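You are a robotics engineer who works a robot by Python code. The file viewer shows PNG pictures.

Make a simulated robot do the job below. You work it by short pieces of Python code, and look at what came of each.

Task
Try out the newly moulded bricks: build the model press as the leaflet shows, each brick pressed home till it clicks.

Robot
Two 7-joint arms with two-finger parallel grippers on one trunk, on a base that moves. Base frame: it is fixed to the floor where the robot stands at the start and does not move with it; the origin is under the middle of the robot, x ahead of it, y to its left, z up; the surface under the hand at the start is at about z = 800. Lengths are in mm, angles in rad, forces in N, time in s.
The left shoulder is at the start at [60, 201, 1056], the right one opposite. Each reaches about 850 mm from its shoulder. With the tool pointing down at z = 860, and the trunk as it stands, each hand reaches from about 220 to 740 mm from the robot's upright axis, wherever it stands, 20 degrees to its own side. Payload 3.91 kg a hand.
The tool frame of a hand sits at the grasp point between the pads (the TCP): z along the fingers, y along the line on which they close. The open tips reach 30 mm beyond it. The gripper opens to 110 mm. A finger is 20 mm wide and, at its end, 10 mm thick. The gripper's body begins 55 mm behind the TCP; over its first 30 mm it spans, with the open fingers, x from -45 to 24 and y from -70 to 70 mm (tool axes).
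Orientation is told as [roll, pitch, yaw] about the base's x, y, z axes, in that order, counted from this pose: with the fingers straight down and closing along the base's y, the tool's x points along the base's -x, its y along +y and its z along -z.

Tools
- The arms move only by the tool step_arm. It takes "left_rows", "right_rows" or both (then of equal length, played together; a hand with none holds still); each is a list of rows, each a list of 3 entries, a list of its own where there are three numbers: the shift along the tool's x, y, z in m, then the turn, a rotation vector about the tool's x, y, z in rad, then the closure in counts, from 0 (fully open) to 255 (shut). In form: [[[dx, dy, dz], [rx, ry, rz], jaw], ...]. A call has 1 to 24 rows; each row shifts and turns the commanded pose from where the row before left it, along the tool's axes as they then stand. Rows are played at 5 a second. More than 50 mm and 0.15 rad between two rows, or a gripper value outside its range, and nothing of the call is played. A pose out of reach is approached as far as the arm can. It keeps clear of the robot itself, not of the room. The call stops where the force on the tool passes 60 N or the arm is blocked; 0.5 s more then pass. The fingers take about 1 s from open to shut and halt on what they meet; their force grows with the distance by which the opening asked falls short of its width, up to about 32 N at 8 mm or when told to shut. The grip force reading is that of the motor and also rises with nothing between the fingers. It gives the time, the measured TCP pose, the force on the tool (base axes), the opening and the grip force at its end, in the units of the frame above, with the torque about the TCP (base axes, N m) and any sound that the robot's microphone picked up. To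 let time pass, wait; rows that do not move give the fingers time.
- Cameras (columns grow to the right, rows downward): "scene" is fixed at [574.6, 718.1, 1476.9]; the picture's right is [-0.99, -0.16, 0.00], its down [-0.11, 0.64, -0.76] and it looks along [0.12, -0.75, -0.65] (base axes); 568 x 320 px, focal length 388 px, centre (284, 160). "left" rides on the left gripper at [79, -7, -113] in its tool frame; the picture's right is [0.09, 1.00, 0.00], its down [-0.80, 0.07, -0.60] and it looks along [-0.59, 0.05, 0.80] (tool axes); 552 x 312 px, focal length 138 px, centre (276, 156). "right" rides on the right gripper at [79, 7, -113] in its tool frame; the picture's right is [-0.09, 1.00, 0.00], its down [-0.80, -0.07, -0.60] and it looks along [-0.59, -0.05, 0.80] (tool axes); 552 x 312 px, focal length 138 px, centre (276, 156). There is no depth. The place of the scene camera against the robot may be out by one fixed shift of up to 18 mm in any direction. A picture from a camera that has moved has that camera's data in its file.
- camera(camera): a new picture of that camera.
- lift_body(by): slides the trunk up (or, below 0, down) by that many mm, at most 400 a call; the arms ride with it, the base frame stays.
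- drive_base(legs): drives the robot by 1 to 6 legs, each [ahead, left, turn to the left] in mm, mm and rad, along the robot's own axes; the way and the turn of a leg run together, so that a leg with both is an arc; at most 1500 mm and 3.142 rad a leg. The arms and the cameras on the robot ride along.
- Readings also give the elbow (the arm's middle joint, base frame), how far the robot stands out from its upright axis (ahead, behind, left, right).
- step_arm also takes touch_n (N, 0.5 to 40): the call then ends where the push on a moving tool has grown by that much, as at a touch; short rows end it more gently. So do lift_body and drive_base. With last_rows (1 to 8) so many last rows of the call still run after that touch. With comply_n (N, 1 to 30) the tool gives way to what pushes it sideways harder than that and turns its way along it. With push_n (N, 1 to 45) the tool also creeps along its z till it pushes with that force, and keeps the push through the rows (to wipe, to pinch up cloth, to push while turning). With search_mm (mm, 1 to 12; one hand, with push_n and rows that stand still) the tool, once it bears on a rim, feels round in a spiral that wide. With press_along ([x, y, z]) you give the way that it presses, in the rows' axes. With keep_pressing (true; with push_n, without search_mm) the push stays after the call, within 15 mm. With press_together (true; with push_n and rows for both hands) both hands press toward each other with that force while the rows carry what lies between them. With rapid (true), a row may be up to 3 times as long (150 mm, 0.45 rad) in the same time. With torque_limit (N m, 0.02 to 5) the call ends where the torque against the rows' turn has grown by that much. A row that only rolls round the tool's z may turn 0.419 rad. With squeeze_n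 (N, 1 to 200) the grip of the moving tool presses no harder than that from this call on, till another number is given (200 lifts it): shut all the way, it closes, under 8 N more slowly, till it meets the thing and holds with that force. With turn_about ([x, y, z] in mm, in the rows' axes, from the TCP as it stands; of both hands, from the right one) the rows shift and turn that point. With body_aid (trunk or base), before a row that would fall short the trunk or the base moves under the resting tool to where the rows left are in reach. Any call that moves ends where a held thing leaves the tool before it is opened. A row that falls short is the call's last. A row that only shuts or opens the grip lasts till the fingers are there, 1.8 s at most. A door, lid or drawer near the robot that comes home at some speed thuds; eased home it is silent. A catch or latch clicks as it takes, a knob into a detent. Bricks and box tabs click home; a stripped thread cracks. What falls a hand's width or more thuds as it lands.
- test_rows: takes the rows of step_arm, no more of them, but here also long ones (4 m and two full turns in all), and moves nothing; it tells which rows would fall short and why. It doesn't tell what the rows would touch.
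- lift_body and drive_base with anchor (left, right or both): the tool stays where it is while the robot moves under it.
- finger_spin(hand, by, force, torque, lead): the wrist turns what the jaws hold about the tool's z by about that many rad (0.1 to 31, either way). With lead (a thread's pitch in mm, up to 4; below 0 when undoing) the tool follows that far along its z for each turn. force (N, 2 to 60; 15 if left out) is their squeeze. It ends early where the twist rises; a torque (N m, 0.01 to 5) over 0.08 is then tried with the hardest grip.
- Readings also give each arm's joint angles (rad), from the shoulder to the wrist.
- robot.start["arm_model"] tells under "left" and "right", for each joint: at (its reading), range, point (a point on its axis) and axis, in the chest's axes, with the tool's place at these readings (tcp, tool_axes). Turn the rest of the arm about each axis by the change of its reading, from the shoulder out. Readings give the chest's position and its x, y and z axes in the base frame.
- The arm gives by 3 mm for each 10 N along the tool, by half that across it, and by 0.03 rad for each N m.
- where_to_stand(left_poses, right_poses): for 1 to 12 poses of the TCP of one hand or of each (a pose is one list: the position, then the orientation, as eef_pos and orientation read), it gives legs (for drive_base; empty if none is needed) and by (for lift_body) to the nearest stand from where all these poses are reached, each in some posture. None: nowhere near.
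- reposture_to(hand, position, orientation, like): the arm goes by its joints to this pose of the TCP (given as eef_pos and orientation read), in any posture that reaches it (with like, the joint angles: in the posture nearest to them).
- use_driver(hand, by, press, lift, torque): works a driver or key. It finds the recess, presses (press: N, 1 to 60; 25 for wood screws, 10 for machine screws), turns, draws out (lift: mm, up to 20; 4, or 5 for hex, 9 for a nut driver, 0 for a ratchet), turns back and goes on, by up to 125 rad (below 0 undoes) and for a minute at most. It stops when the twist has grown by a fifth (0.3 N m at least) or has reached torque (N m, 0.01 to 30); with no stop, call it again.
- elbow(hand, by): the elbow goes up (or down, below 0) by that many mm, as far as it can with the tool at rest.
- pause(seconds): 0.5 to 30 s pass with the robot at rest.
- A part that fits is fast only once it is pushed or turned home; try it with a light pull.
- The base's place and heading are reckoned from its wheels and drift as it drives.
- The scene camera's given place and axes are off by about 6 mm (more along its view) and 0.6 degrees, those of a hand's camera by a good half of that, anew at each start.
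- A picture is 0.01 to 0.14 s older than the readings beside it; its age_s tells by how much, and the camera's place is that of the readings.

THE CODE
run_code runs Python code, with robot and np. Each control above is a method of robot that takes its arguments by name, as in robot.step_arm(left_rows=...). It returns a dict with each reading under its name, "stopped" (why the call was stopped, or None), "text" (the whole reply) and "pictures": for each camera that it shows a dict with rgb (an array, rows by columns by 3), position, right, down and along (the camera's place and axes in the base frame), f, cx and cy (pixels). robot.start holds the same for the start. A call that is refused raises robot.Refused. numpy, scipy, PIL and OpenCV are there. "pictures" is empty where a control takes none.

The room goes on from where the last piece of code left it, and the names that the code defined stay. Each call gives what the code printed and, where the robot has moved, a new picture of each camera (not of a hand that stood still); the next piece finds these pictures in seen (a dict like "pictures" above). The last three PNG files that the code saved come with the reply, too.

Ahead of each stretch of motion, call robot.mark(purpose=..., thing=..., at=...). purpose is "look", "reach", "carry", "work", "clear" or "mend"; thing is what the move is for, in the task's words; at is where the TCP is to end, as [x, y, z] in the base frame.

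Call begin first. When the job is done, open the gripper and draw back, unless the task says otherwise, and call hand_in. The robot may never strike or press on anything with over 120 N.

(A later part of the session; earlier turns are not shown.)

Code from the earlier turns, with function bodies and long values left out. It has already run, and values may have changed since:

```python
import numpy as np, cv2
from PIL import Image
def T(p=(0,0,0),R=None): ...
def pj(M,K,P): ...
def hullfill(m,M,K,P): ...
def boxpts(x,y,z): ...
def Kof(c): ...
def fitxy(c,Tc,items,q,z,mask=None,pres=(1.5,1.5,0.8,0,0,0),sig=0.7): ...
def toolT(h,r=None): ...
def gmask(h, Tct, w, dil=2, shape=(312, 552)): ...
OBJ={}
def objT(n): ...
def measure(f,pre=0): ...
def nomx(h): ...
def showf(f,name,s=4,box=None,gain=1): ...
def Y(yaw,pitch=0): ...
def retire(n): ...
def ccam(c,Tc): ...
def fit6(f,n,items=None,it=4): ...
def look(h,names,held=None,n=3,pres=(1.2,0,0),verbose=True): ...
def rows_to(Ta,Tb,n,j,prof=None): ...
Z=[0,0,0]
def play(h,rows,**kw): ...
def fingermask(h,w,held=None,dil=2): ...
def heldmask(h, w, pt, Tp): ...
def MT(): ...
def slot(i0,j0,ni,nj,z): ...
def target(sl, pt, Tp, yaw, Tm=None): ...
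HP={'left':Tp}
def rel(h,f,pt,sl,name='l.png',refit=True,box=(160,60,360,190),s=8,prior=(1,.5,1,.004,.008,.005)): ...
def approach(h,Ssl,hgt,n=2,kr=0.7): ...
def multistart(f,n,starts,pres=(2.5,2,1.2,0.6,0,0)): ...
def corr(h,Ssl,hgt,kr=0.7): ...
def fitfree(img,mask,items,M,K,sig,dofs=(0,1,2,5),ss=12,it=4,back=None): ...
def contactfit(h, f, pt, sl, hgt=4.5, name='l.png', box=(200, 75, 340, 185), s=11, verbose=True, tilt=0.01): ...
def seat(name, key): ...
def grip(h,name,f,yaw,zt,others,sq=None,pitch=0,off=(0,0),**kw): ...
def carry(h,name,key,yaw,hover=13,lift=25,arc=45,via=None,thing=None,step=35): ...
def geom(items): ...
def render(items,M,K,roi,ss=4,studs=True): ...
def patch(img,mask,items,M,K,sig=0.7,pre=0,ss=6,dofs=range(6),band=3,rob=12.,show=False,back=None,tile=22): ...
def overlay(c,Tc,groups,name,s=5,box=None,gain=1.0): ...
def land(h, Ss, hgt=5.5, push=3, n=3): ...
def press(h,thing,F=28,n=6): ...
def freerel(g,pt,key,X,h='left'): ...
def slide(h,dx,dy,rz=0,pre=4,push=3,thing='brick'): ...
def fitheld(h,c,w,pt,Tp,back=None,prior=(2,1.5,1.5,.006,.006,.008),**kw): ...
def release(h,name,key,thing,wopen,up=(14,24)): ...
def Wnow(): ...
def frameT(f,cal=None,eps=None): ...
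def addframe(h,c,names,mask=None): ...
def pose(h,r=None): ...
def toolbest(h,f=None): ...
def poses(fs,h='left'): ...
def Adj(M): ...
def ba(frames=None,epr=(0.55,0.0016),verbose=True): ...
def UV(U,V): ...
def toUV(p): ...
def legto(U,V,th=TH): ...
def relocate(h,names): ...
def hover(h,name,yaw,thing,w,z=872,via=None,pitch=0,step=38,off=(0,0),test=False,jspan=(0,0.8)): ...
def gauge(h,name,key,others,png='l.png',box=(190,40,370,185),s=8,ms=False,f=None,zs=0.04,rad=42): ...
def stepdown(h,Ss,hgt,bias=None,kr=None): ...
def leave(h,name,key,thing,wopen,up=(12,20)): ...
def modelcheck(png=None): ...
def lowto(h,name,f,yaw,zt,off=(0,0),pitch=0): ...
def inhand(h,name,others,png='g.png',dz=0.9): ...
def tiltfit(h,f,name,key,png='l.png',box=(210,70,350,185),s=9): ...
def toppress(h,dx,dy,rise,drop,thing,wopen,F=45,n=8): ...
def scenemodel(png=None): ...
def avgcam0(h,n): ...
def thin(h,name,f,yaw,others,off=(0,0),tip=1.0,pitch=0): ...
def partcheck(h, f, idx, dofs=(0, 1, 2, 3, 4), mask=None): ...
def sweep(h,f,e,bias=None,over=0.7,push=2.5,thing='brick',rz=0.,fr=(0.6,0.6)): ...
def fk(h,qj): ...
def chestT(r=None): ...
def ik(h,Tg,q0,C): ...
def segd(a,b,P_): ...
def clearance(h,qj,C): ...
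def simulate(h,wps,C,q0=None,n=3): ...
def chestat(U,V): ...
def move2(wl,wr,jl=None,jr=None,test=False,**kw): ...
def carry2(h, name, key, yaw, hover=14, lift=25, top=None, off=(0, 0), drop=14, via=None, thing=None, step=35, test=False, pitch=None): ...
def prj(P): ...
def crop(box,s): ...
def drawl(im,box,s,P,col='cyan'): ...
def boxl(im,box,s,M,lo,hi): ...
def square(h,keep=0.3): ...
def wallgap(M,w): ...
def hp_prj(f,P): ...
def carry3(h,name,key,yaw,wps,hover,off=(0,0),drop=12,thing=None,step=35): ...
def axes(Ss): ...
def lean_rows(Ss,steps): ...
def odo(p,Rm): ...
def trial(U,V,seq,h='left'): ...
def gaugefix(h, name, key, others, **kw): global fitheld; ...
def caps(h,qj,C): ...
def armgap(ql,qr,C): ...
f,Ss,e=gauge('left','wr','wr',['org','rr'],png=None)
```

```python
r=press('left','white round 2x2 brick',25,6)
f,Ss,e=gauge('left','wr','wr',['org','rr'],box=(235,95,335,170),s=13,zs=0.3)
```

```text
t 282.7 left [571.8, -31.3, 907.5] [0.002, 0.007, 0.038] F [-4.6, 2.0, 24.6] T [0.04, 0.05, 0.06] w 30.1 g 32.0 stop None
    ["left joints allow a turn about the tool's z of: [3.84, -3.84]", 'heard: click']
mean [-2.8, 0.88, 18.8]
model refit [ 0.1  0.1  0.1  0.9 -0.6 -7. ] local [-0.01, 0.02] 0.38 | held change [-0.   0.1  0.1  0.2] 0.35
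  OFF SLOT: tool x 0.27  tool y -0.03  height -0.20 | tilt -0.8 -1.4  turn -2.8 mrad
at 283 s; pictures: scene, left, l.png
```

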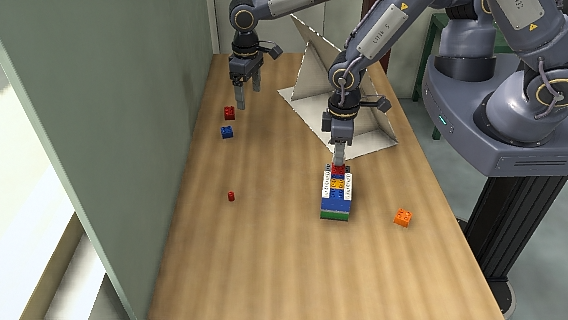

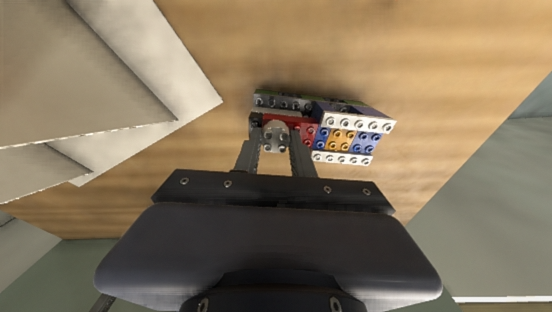

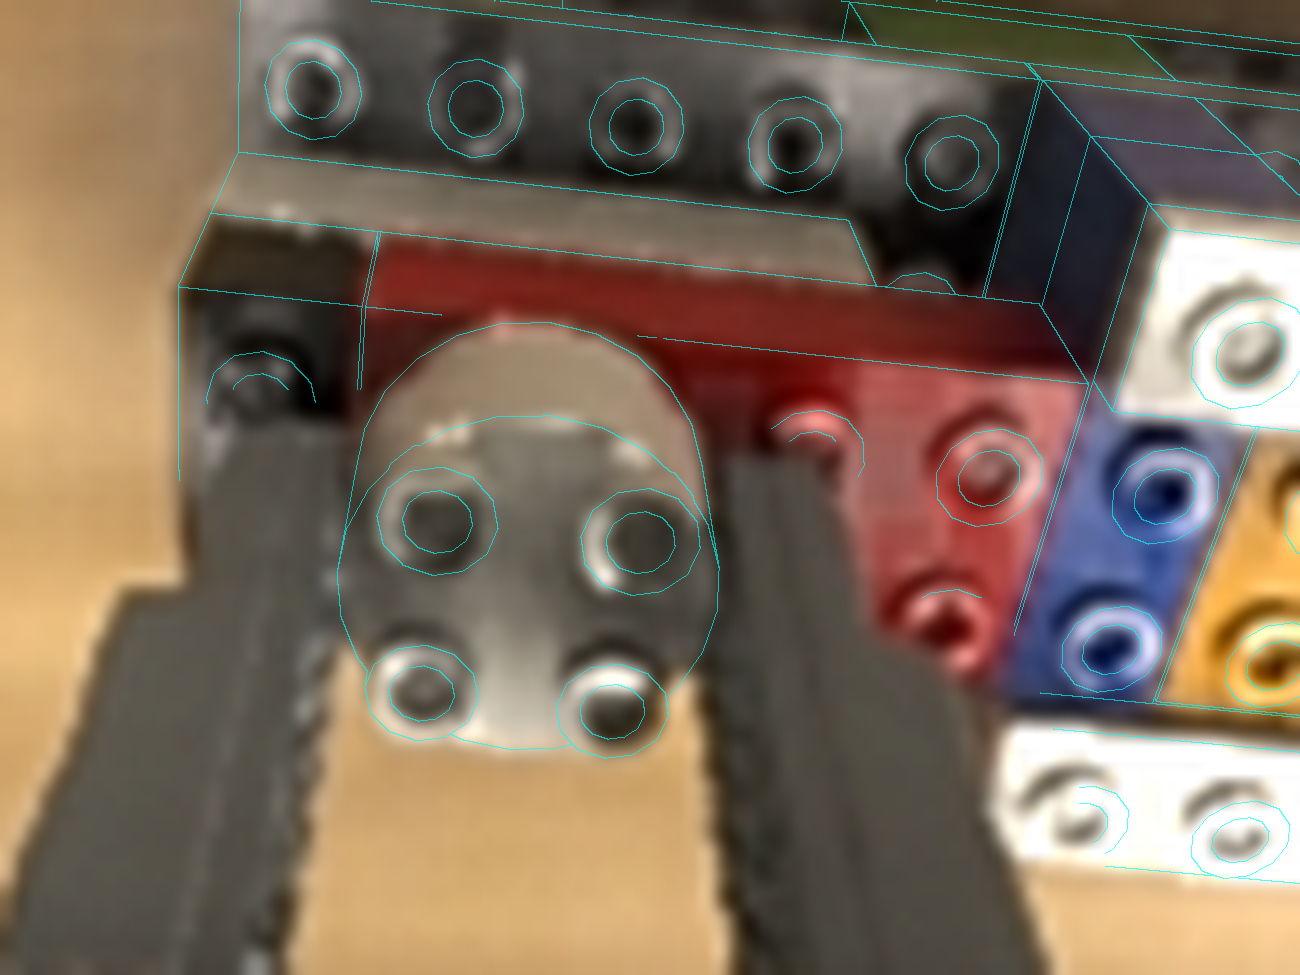

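```python
p0,Ra=pose('left'); q=OBJ['rr']['q']
ok=None
for pt in (0,-0.06,-0.12):
    cur=toolT('left'); rows=[]; Rg=Y(0.05,pt); d=-(Rg[:,2]*25-np.array([0,0,-25.]))
    for M in (T(p0+[0,0,28],Ra),T(np.array([q[0],q[1],866])+d,Rg),T(np.array([q[0],q[1],836])+d,Rg),T(np.array([q[0]-5,q[1],870])+d,Rg)): rows+=rows_to(cur,M,1,100); cur=M
    t=robot.test_rows(left_rows=rows)['text']; print(pt,t[:200])
    simulate('left',[(np.array([q[0],q[1],866])+d,Rg),(np.array([q[0],q[1],836])+d,Rg)],chestT(),n=1)
```

```text
0 left hand would fall short: row 2, 3 (row 2: joint 4 at its end (1 is at the shoulder); short by 4.0 mm and 0.0 rad; another posture of the arm reaches the last pose; with body_aid the robot looks for
[818.  76. 866.] err 18.6 stand upper 102, wall wrist 79, elbow [ 510.   21. 1101.] [0.02, 1.69, -0.16, 0.03, -0.19, 1.47, -0.13]
[818.  76. 836.] err 39.3 stand upper 96, wall wrist 88, elbow [ 506.   19. 1076.] [0.04, 1.76, -0.17, 0.03, -0.19, 1.46, -0.13]
-0.06 every row is in reach
[817.  76. 866.] err 0.0 stand upper 136, wall body 78, elbow [ 509.   34. 1162.] [-0.01, 1.51, -0.16, 0.37, -0.19, 1.21, -0.09]
[817.  76. 836.] err 0.1 stand upper 123, wall body 78, elbow [ 510.   32. 1135.] [0.02, 1.59, -0.16, 0.29, -0.19, 1.2, -0.1]
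-0.12 every row is in reach
[815.  76. 866.] err 0.0 stand upper 154, wall body 84, elbow [ 505.   41. 1189.] [-0.01, 1.42, -0.16, 0.55, -0.2, 1.06, -0.07]
[815.  76. 836.] err 0.0 stand upper 142, wall body 84, elbow [ 508.   40. 1166.] [0.01, 1.49, -0.16, 0.5, -0.2, 1.03, -0.08]
at 283 s; pictures: scene
```

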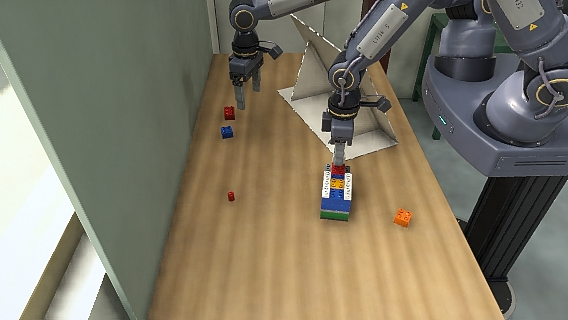

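```python
r=leave('left','wr','wr','white round 2x2 brick',43,up=(12,14))
PL=-0.12
r=hover('left','rr',0.05,'red round 1x1 brick',36,z=866,via=[((660,10,930),Y(0.045,-0.04))],pitch=PL,jspan=(0.2,0.9))
retire('rr')
fl=look('left',['rr','sb'],pres=(1.5,1,0,0))
showf(fl,'l.png',10,(226,80,336,170))
scenemodel('s.png')
print({k:OBJ[k]['q'].round(3).tolist() for k in ['base','rr']})
```

```text
t 284.9 left [570.8, -32.3, 932.4] [0.0, 0.009, 0.038] F [1.1, 0.8, -0.3] T [0.0, -0.02, -0.01] w 43.2 g 0.1 stop None
    ["left joints allow a turn about the tool's z of: [3.84, -3.84]"]
t 287.7 left [820.6, 70.4, 869.0] [-0.004, -0.118, 0.041] F [0.7, -0.4, 0.6] T [-0.02, 0.04, -0.01] w 35.2 g 0.0 stop None
    ["left joints allow a turn about the tool's z of: [2.967, -3.316]"]
cal [ 0.9  1.6  1.7  1.5 -0.2 -1.2] [ 2.6 -1.7  2.1 -2.1  4.4 -5.6] TZ 799.40 drift [-0.9  0.1 -0.7 -0.5 -0.8  8.9] chi2 3.7 39.4
eps [ 0.5  1.   0.  -1.4  1.4 -1.4] {'rr': 0.11, 'sb': 0.22}
model in scene picture [568.231, 19.883, 1.597] moved [1.048, -2.147, -0.005] cost 0.68
{'base': [568.231, 19.883, 1.597], 'rr': [817.069, 77.166, -3.328]}
at 288 s; pictures: scene, left, l.png, s.png
```

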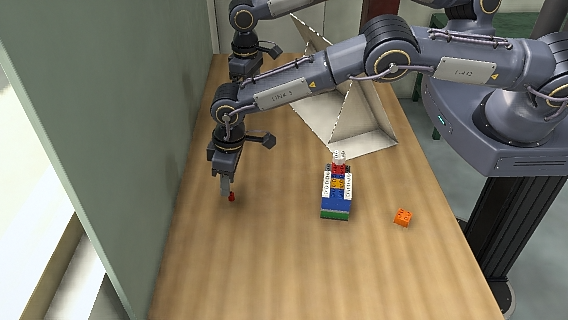

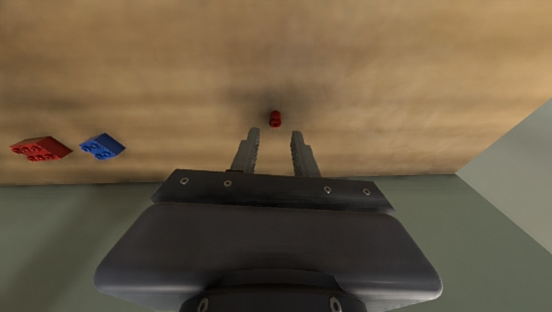

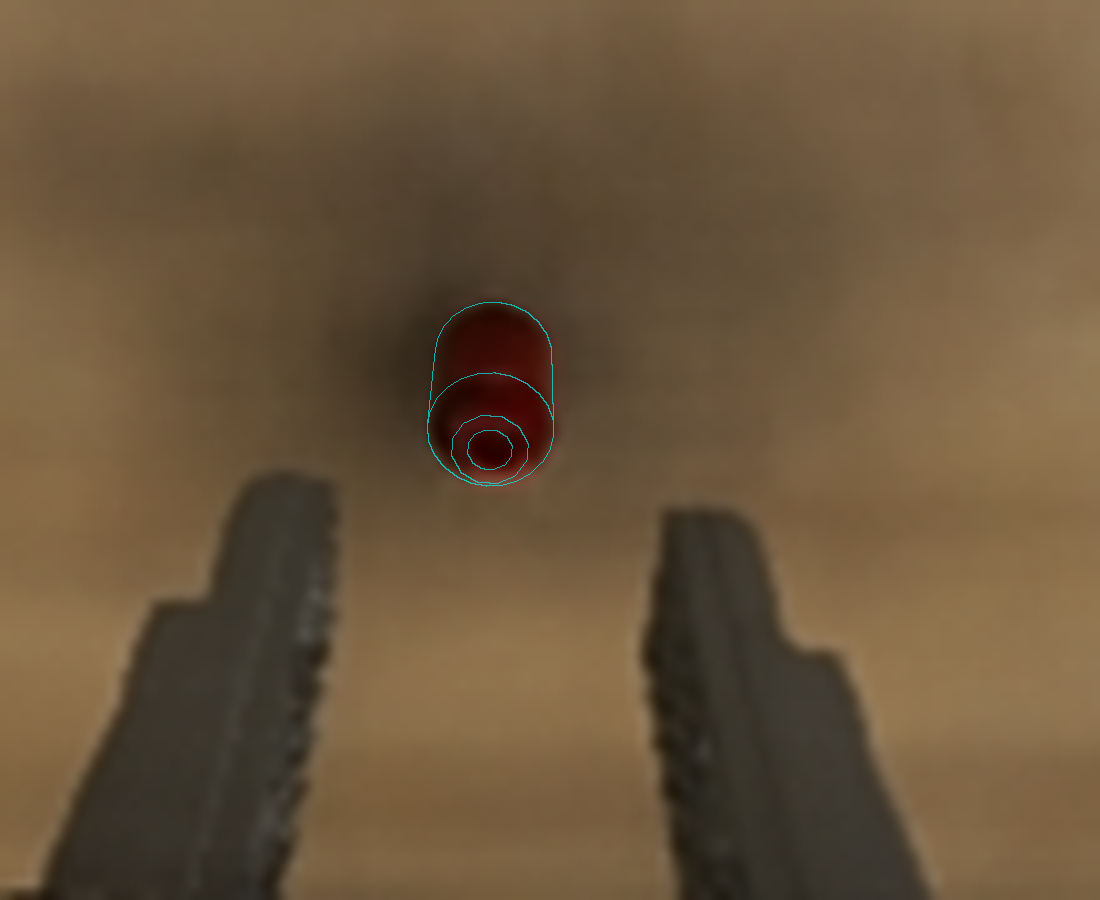

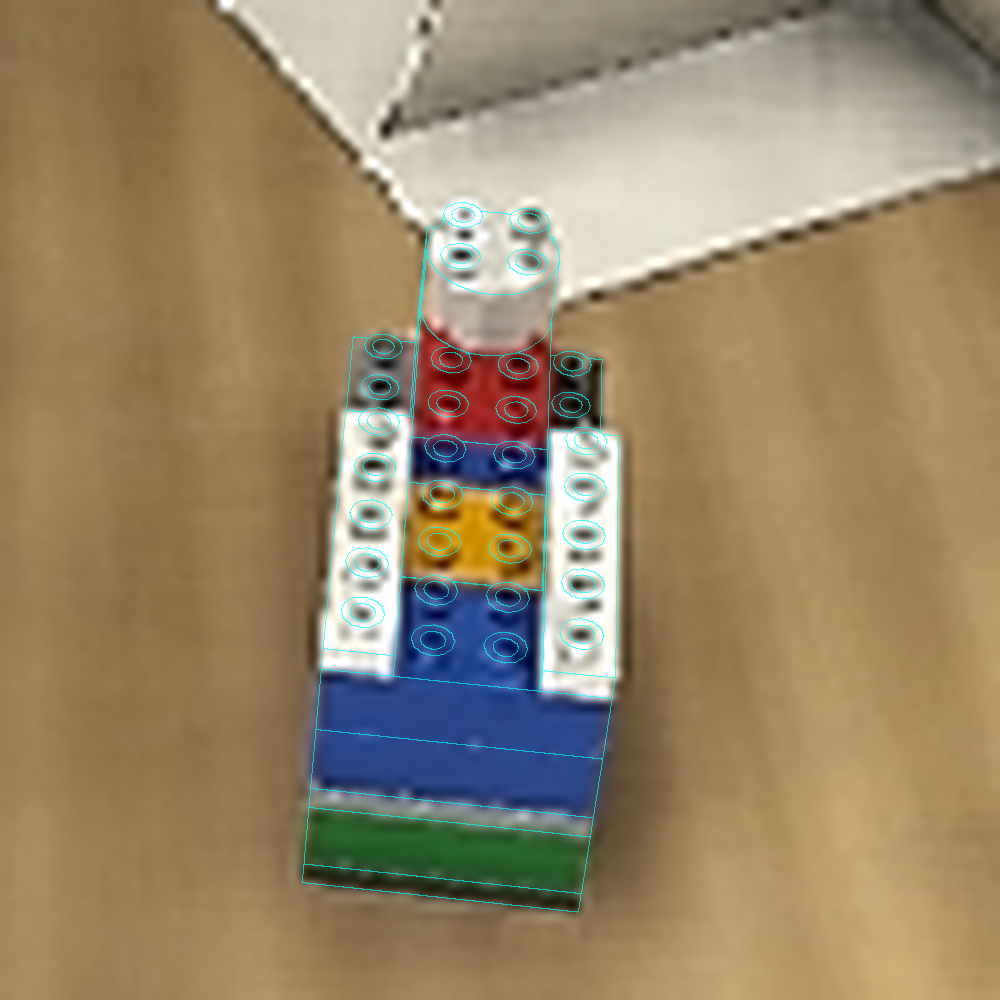

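```python
import os,time
print([(x,int(os.path.getmtime(x))%100000) for x in sorted(os.listdir('.'),key=os.path.getmtime) if x.endswith('.png')])
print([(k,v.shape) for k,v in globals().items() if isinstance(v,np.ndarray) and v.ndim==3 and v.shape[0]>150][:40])
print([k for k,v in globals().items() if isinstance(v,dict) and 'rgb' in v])
```

```text
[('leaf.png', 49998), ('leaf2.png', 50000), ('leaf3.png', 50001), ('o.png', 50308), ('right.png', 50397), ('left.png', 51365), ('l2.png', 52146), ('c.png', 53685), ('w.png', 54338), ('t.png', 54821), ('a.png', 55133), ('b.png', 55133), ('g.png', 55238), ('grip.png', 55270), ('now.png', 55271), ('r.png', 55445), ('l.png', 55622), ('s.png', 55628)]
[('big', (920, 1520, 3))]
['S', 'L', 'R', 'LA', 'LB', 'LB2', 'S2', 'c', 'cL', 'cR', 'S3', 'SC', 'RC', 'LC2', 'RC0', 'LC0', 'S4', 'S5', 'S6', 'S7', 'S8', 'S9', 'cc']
at 288 s; pictures: none, as the robot has not moved
```

View leaf3.png

```text
The path leaf3.png is not an absolute path, it should start with `/`. Maybe you meant /leaf3.png?
```

```python
print(os.getcwd())
for n in('leaf.png','leaf2.png','leaf3.png'):
    im=Image.open(n); print(n,im.size); im.save('v_'+n)
```

```text
/workdir/runs/start0
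leaf.png (1500, 1320)
leaf2.png (1720, 1480)
leaf3.png (1650, 950)
at 288 s; pictures: v_leaf.png, v_leaf2.png, v_leaf3.png
```

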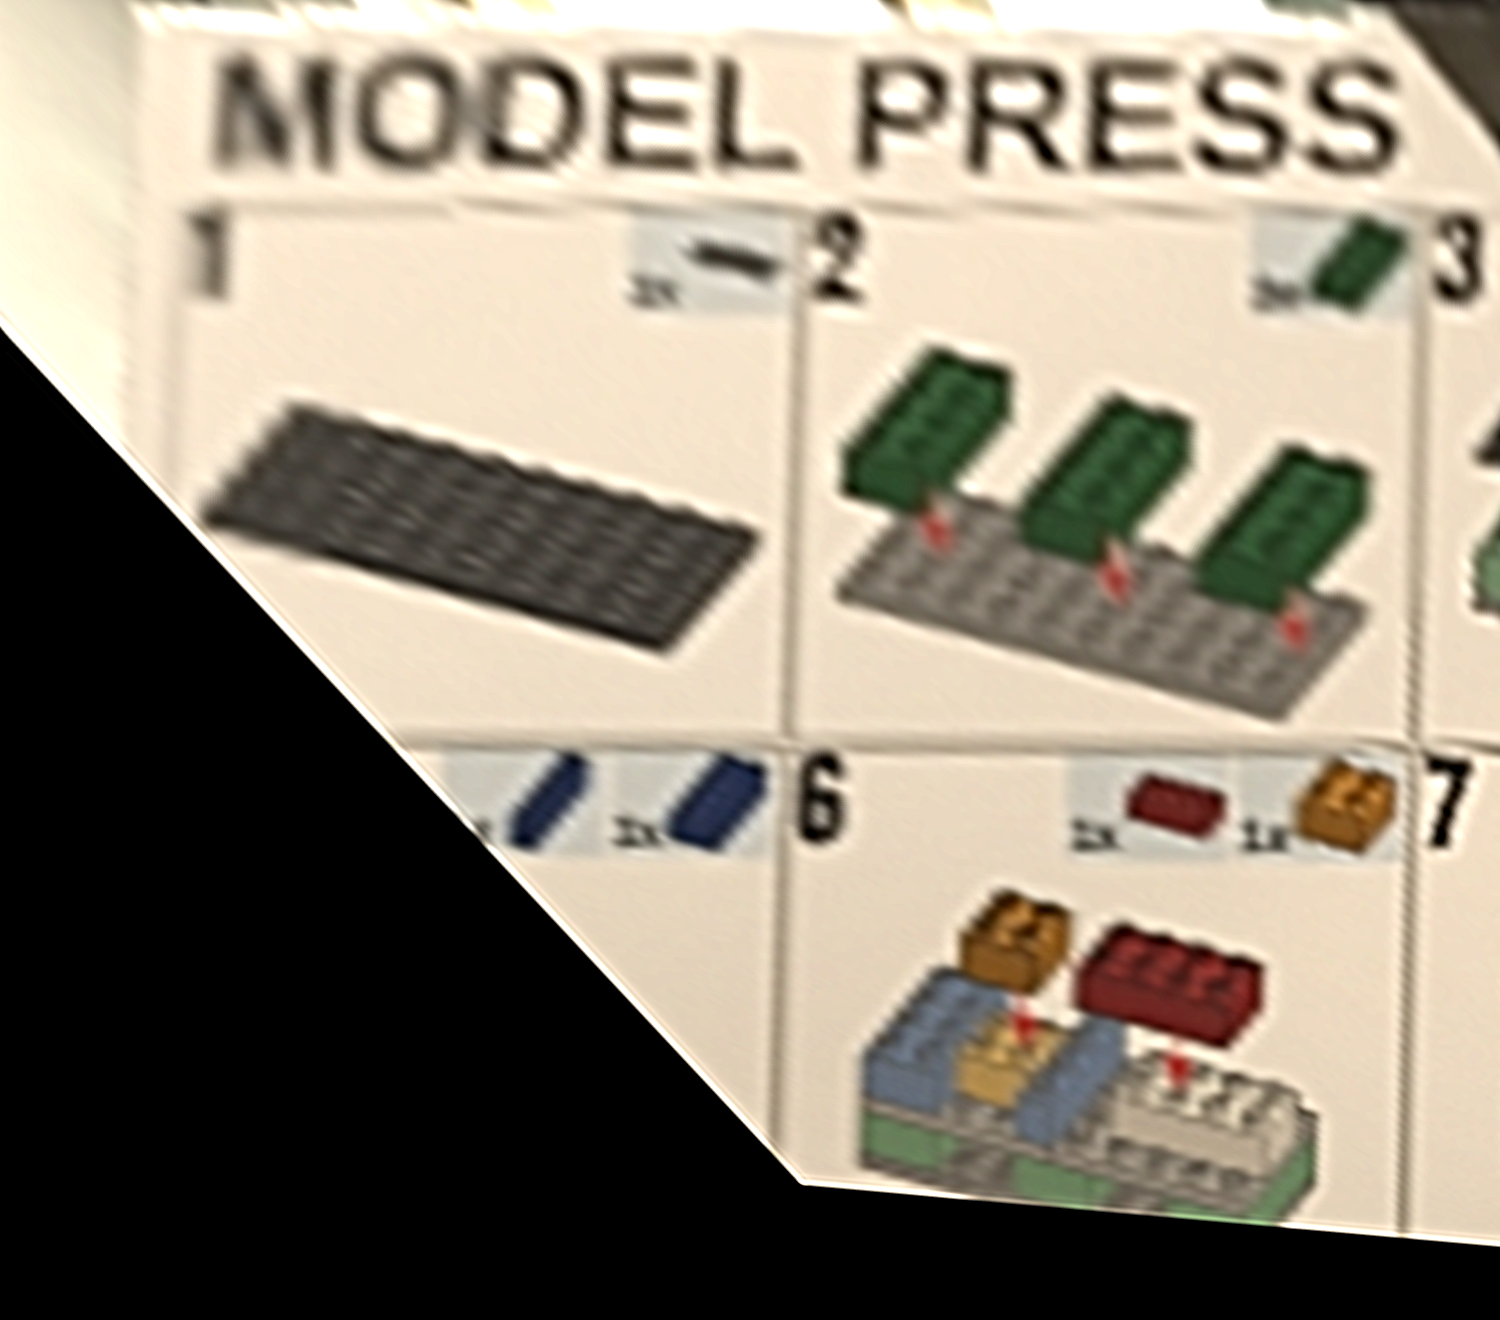

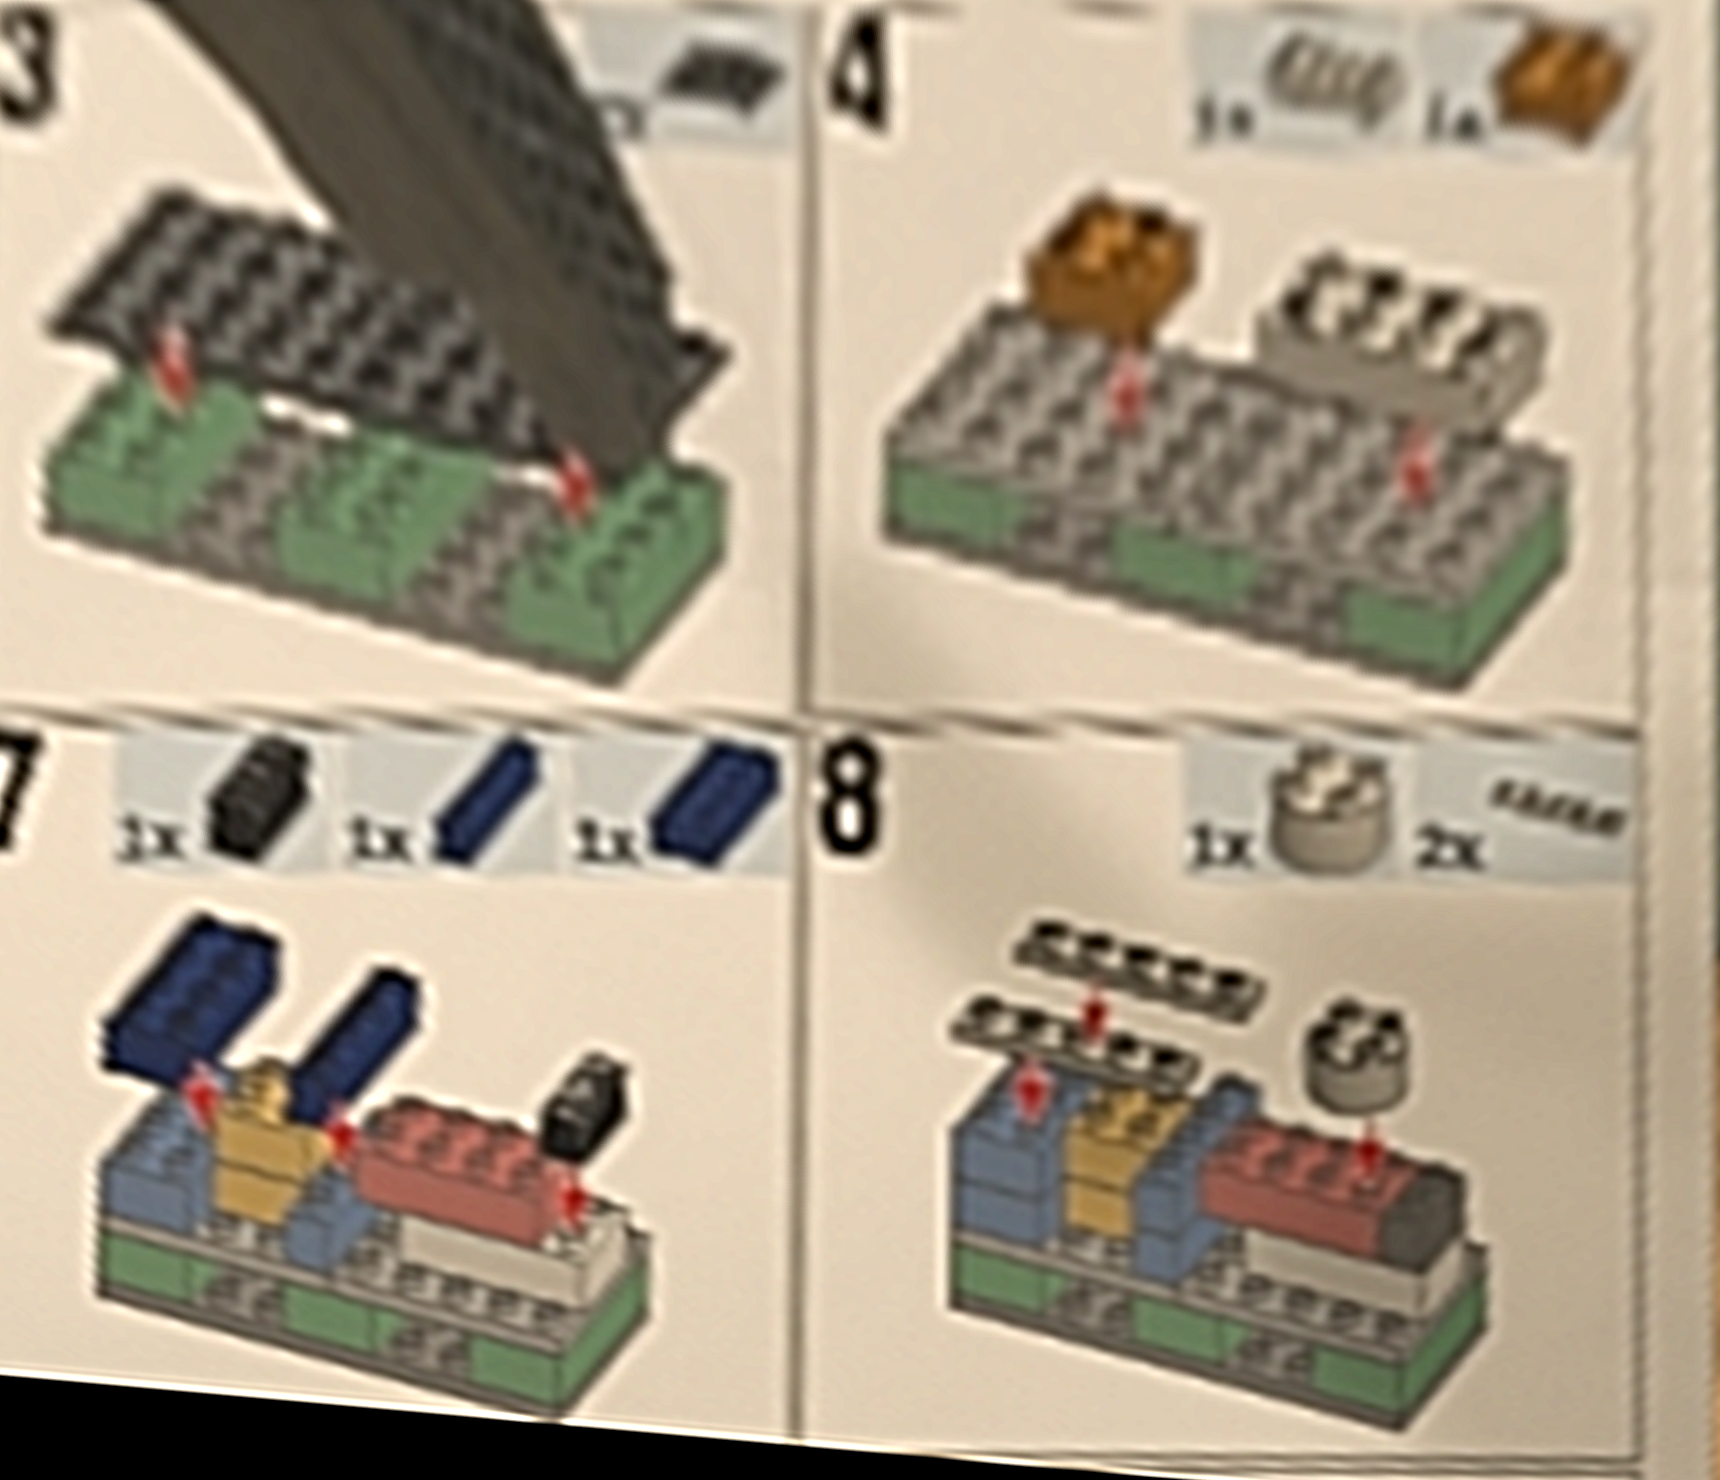

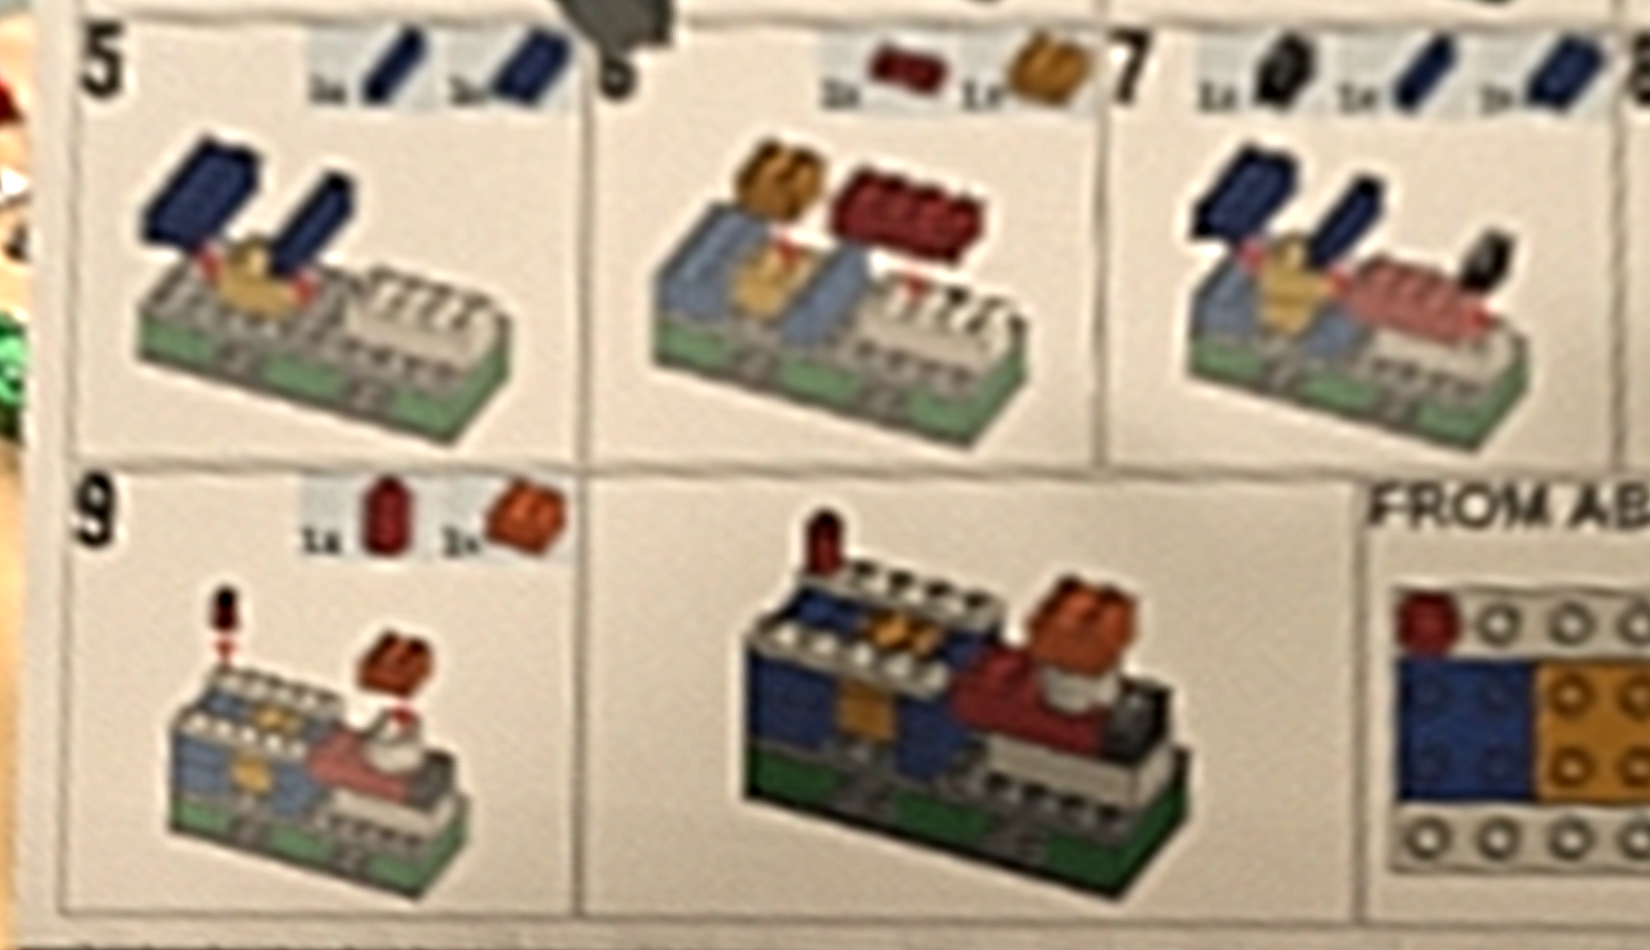

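```python
robot.mark(purpose='reach',thing='red round 1x1 brick',at=[814,77,838])
g=grip('left','rr',fl,0.05,39.5,['sb'],pitch=PL)
print(HP['left'])
```

```text
t 289.4 left [813.6, 69.6, 836.8] [-0.005, -0.115, 0.042] F [0.4, 0.2, -0.1] T [0.03, 0.0, 0.01] w 14.5 g 31.7 stop None
    ["left joints allow a turn about the tool's z of: [2.967, -3.316]"]
held rr in tool [1.16, 0.8, 36.51] turn 0.290 cost 0.12 tool z 836.7 | free fit [0.64, 0.72, 37.8] sd z 1.15
[[ 1.   0.3 -0.1  1.2]
 [ 0.3 -1.  -0.   0.8]
 [-0.1 -0.  -1.  36.5]
 [ 0.   0.   0.   1. ]]
at 289 s; pictures: scene, left, g.png
```

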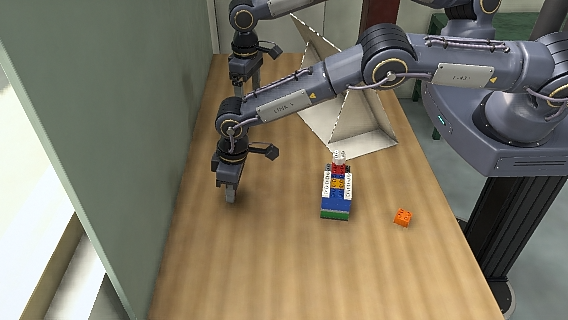

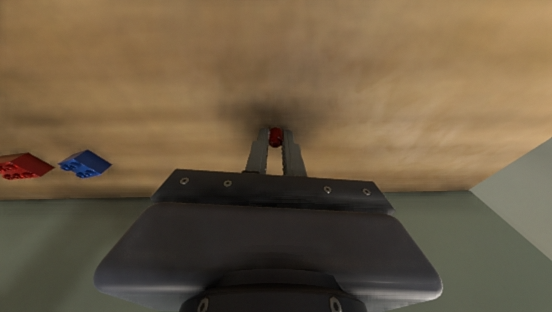

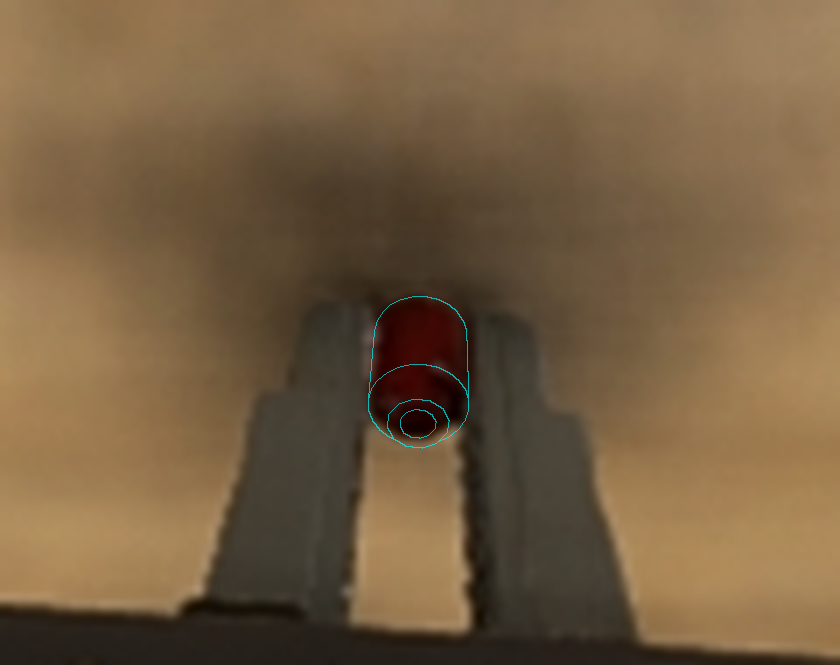

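```python
def noturn(h):
    X=HP[h].copy(); zc=X[:3,2]; xc=np.array([1.,0,0])-zc[0]*zc; xc/=np.linalg.norm(xc); X[:3,:3]=np.c_[xc,np.cross(zc,xc),zc]; HP[h]=X
noturn('left'); HP['left'][1,3]=0.5
p0,Ra=pose('left')
r=carry3('left','rr','rr',0.03,[(p0+[-6,0,30],Ra),((690,86,930),Y(0.035,PL))],hover=11,drop=12,thing='red round 1x1 brick',step=36)
f,Ss,e=gauge('left','rr','rr',['org','sb'],ms=True,box=(190,75,310,165),s=12)
noturn('left')
```

```text
target [587.2  92.1 912.6] [  -4.6 -118.1   26.4]
t 291.7 left [587.0, 82.9, 922.1] [0.003, -0.12, 0.024] F [-0.3, -0.8, -0.2] T [-0.02, 0.0, 0.02] w 14.5 g 32.3 stop None
    ["left joints allow a turn about the tool's z of: [3.491, -4.189]"]
model refit [ 0.2  0.3  0.2  0.2  0.1 -0.6] local [0.12, -0.02] 0.38 | held change [ 0.6  0.  -0.  -2.2] 0.25
  OFF SLOT: tool x 0.86  tool y -3.38  height 8.63 | tilt -6.2 3.1  turn 8.4 mrad
at 292 s; pictures: scene, left, l.png
```

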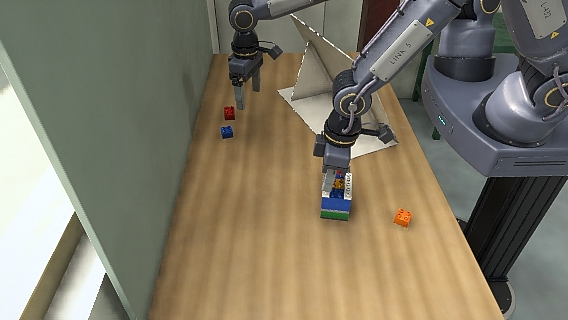

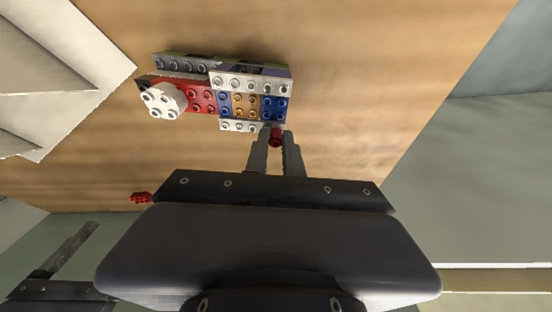

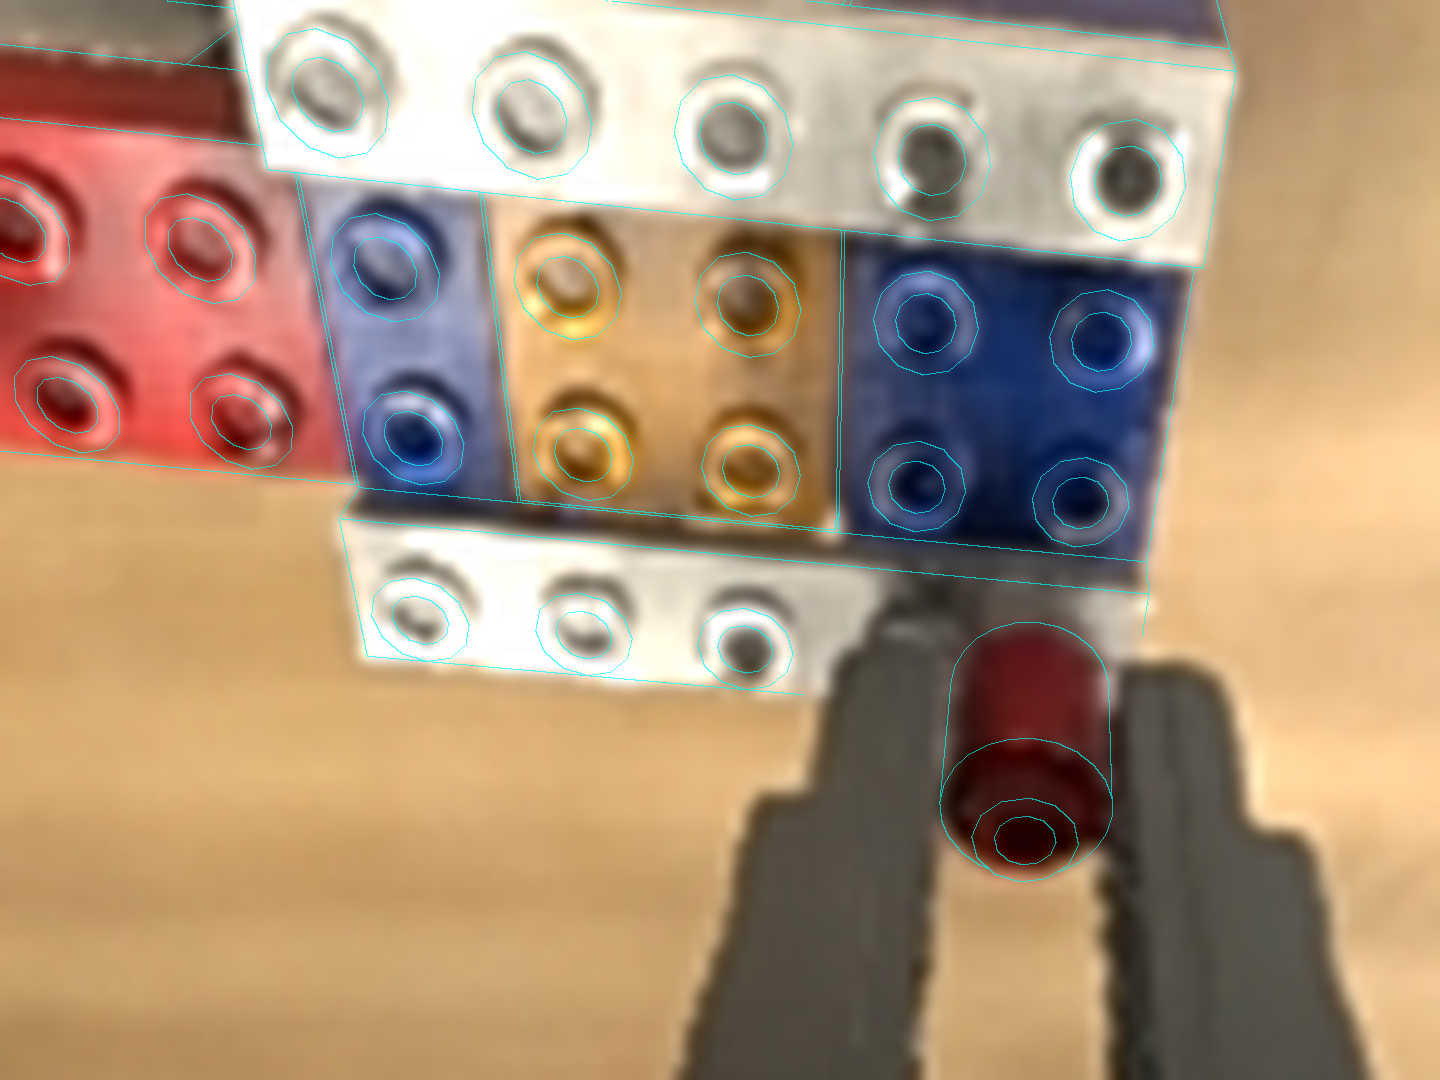

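```python
ex,ey,dn=axes(Ss)
robot.mark(purpose='carry',thing='red round 1x1 brick',at=[587,92,913])
r=play('left',lean_rows(Ss,[(-0.6,2.1),(0,0),(0,0),(0,0),(0,0),(-0.15,0.6),(-0.1,0.6),(0,0)]),push_n=2.5,press_along=dn.tolist())
f,Ss,e=gauge('left','rr','rr',['org','sb'],box=(220,95,310,160),s=14)
noturn('left')
```

```text
t 293.4 left [589.6, 86.5, 916.3] [0.004, -0.12, 0.024] F [-1.7, -0.7, 5.8] T [-0.01, 0.05, -0.01] w 14.5 g 31.8 stop None
    ["left joints allow a turn about the tool's z of: [3.491, -4.189]"]
model refit [ 0.1  0.2  0.5  0.8 -0.1 -1.8] local [0.08, -0.1] 0.4 | held change [ 0.2  0.1 -0.   2.9] 0.22
  OFF SLOT: tool x 0.37  tool y -0.83  height 4.24 | tilt -7.6 5.2  turn 13.2 mrad
at 293 s; pictures: scene, left, l.png
```

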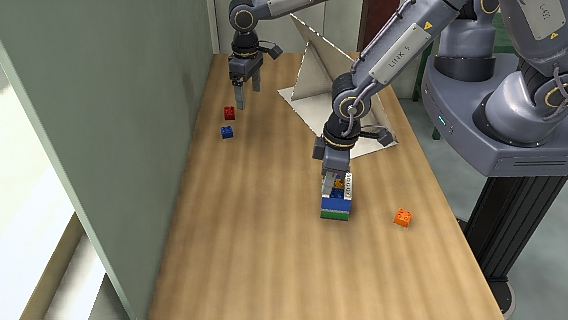

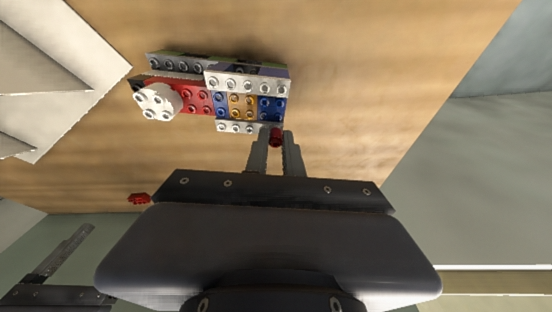

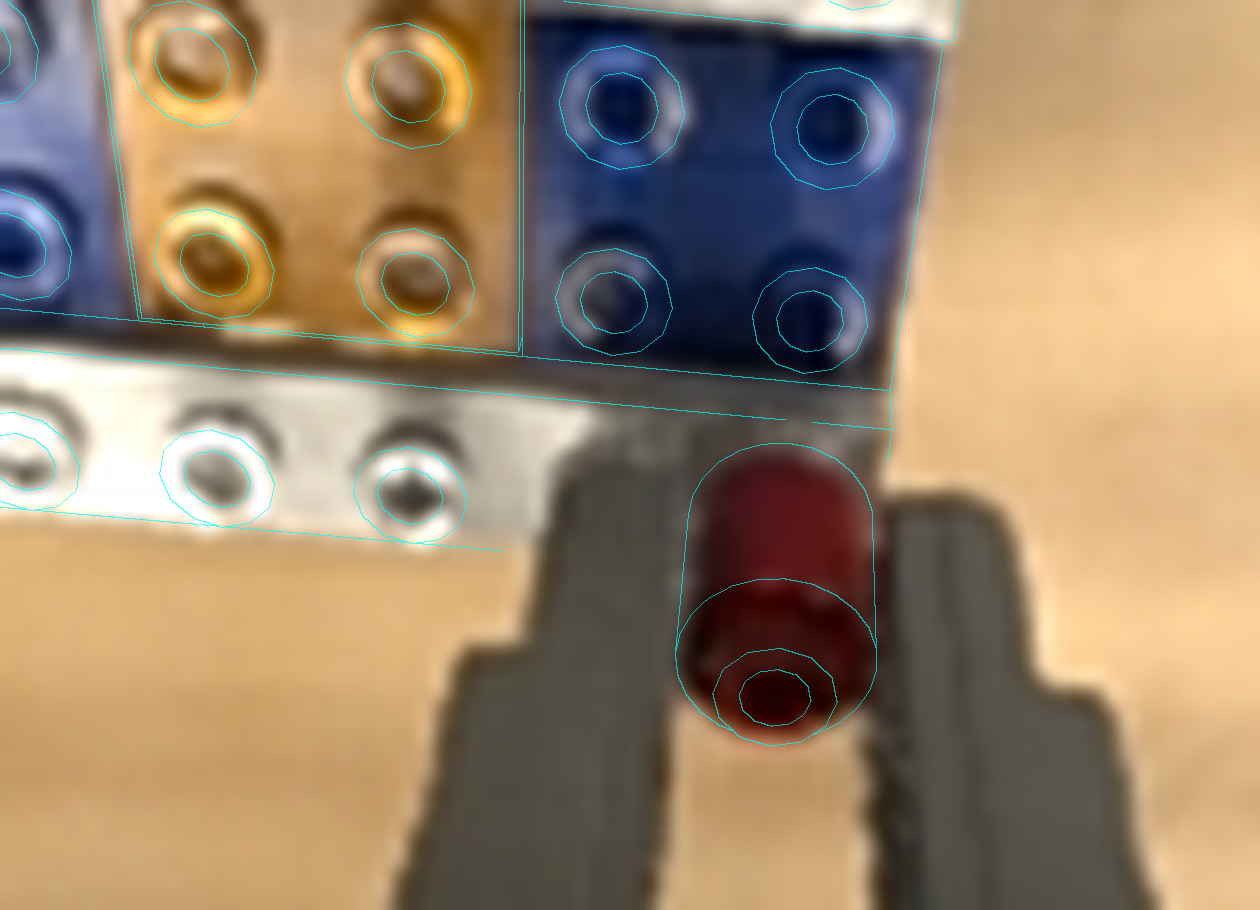

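```python
ex,ey,dn=axes(Ss)
r=play('left',lean_rows(Ss,[(0,0.1,-0.6),(-0.1,0.5),(-0.1,0.5),(0,0.2),(0,0)]),push_n=2.2,press_along=dn.tolist())
f,Ss,e=gauge('left','rr','rr',['org','sb'],box=(220,95,310,160),s=14)
noturn('left')
```

```text
t 294.6 left [589.9, 88.8, 918.1] [0.002, -0.12, 0.025] F [-0.4, -0.8, 2.0] T [-0.05, 0.06, 0.01] w 14.5 g 31.7 stop None
    ["left joints allow a turn about the tool's z of: [3.491, -4.189]"]
model refit [ 0.3  0.9  0.2  0.7  1.5 -1. ] local [0.08, -0.07] 0.4 | held change [ 0.1 -0.  -0.  -1.3] 0.27
  OFF SLOT: tool x 0.37  tool y 0.40  height 3.96 | tilt -6.8 3.2  turn 11.2 mrad
at 295 s; pictures: scene, l.png
```

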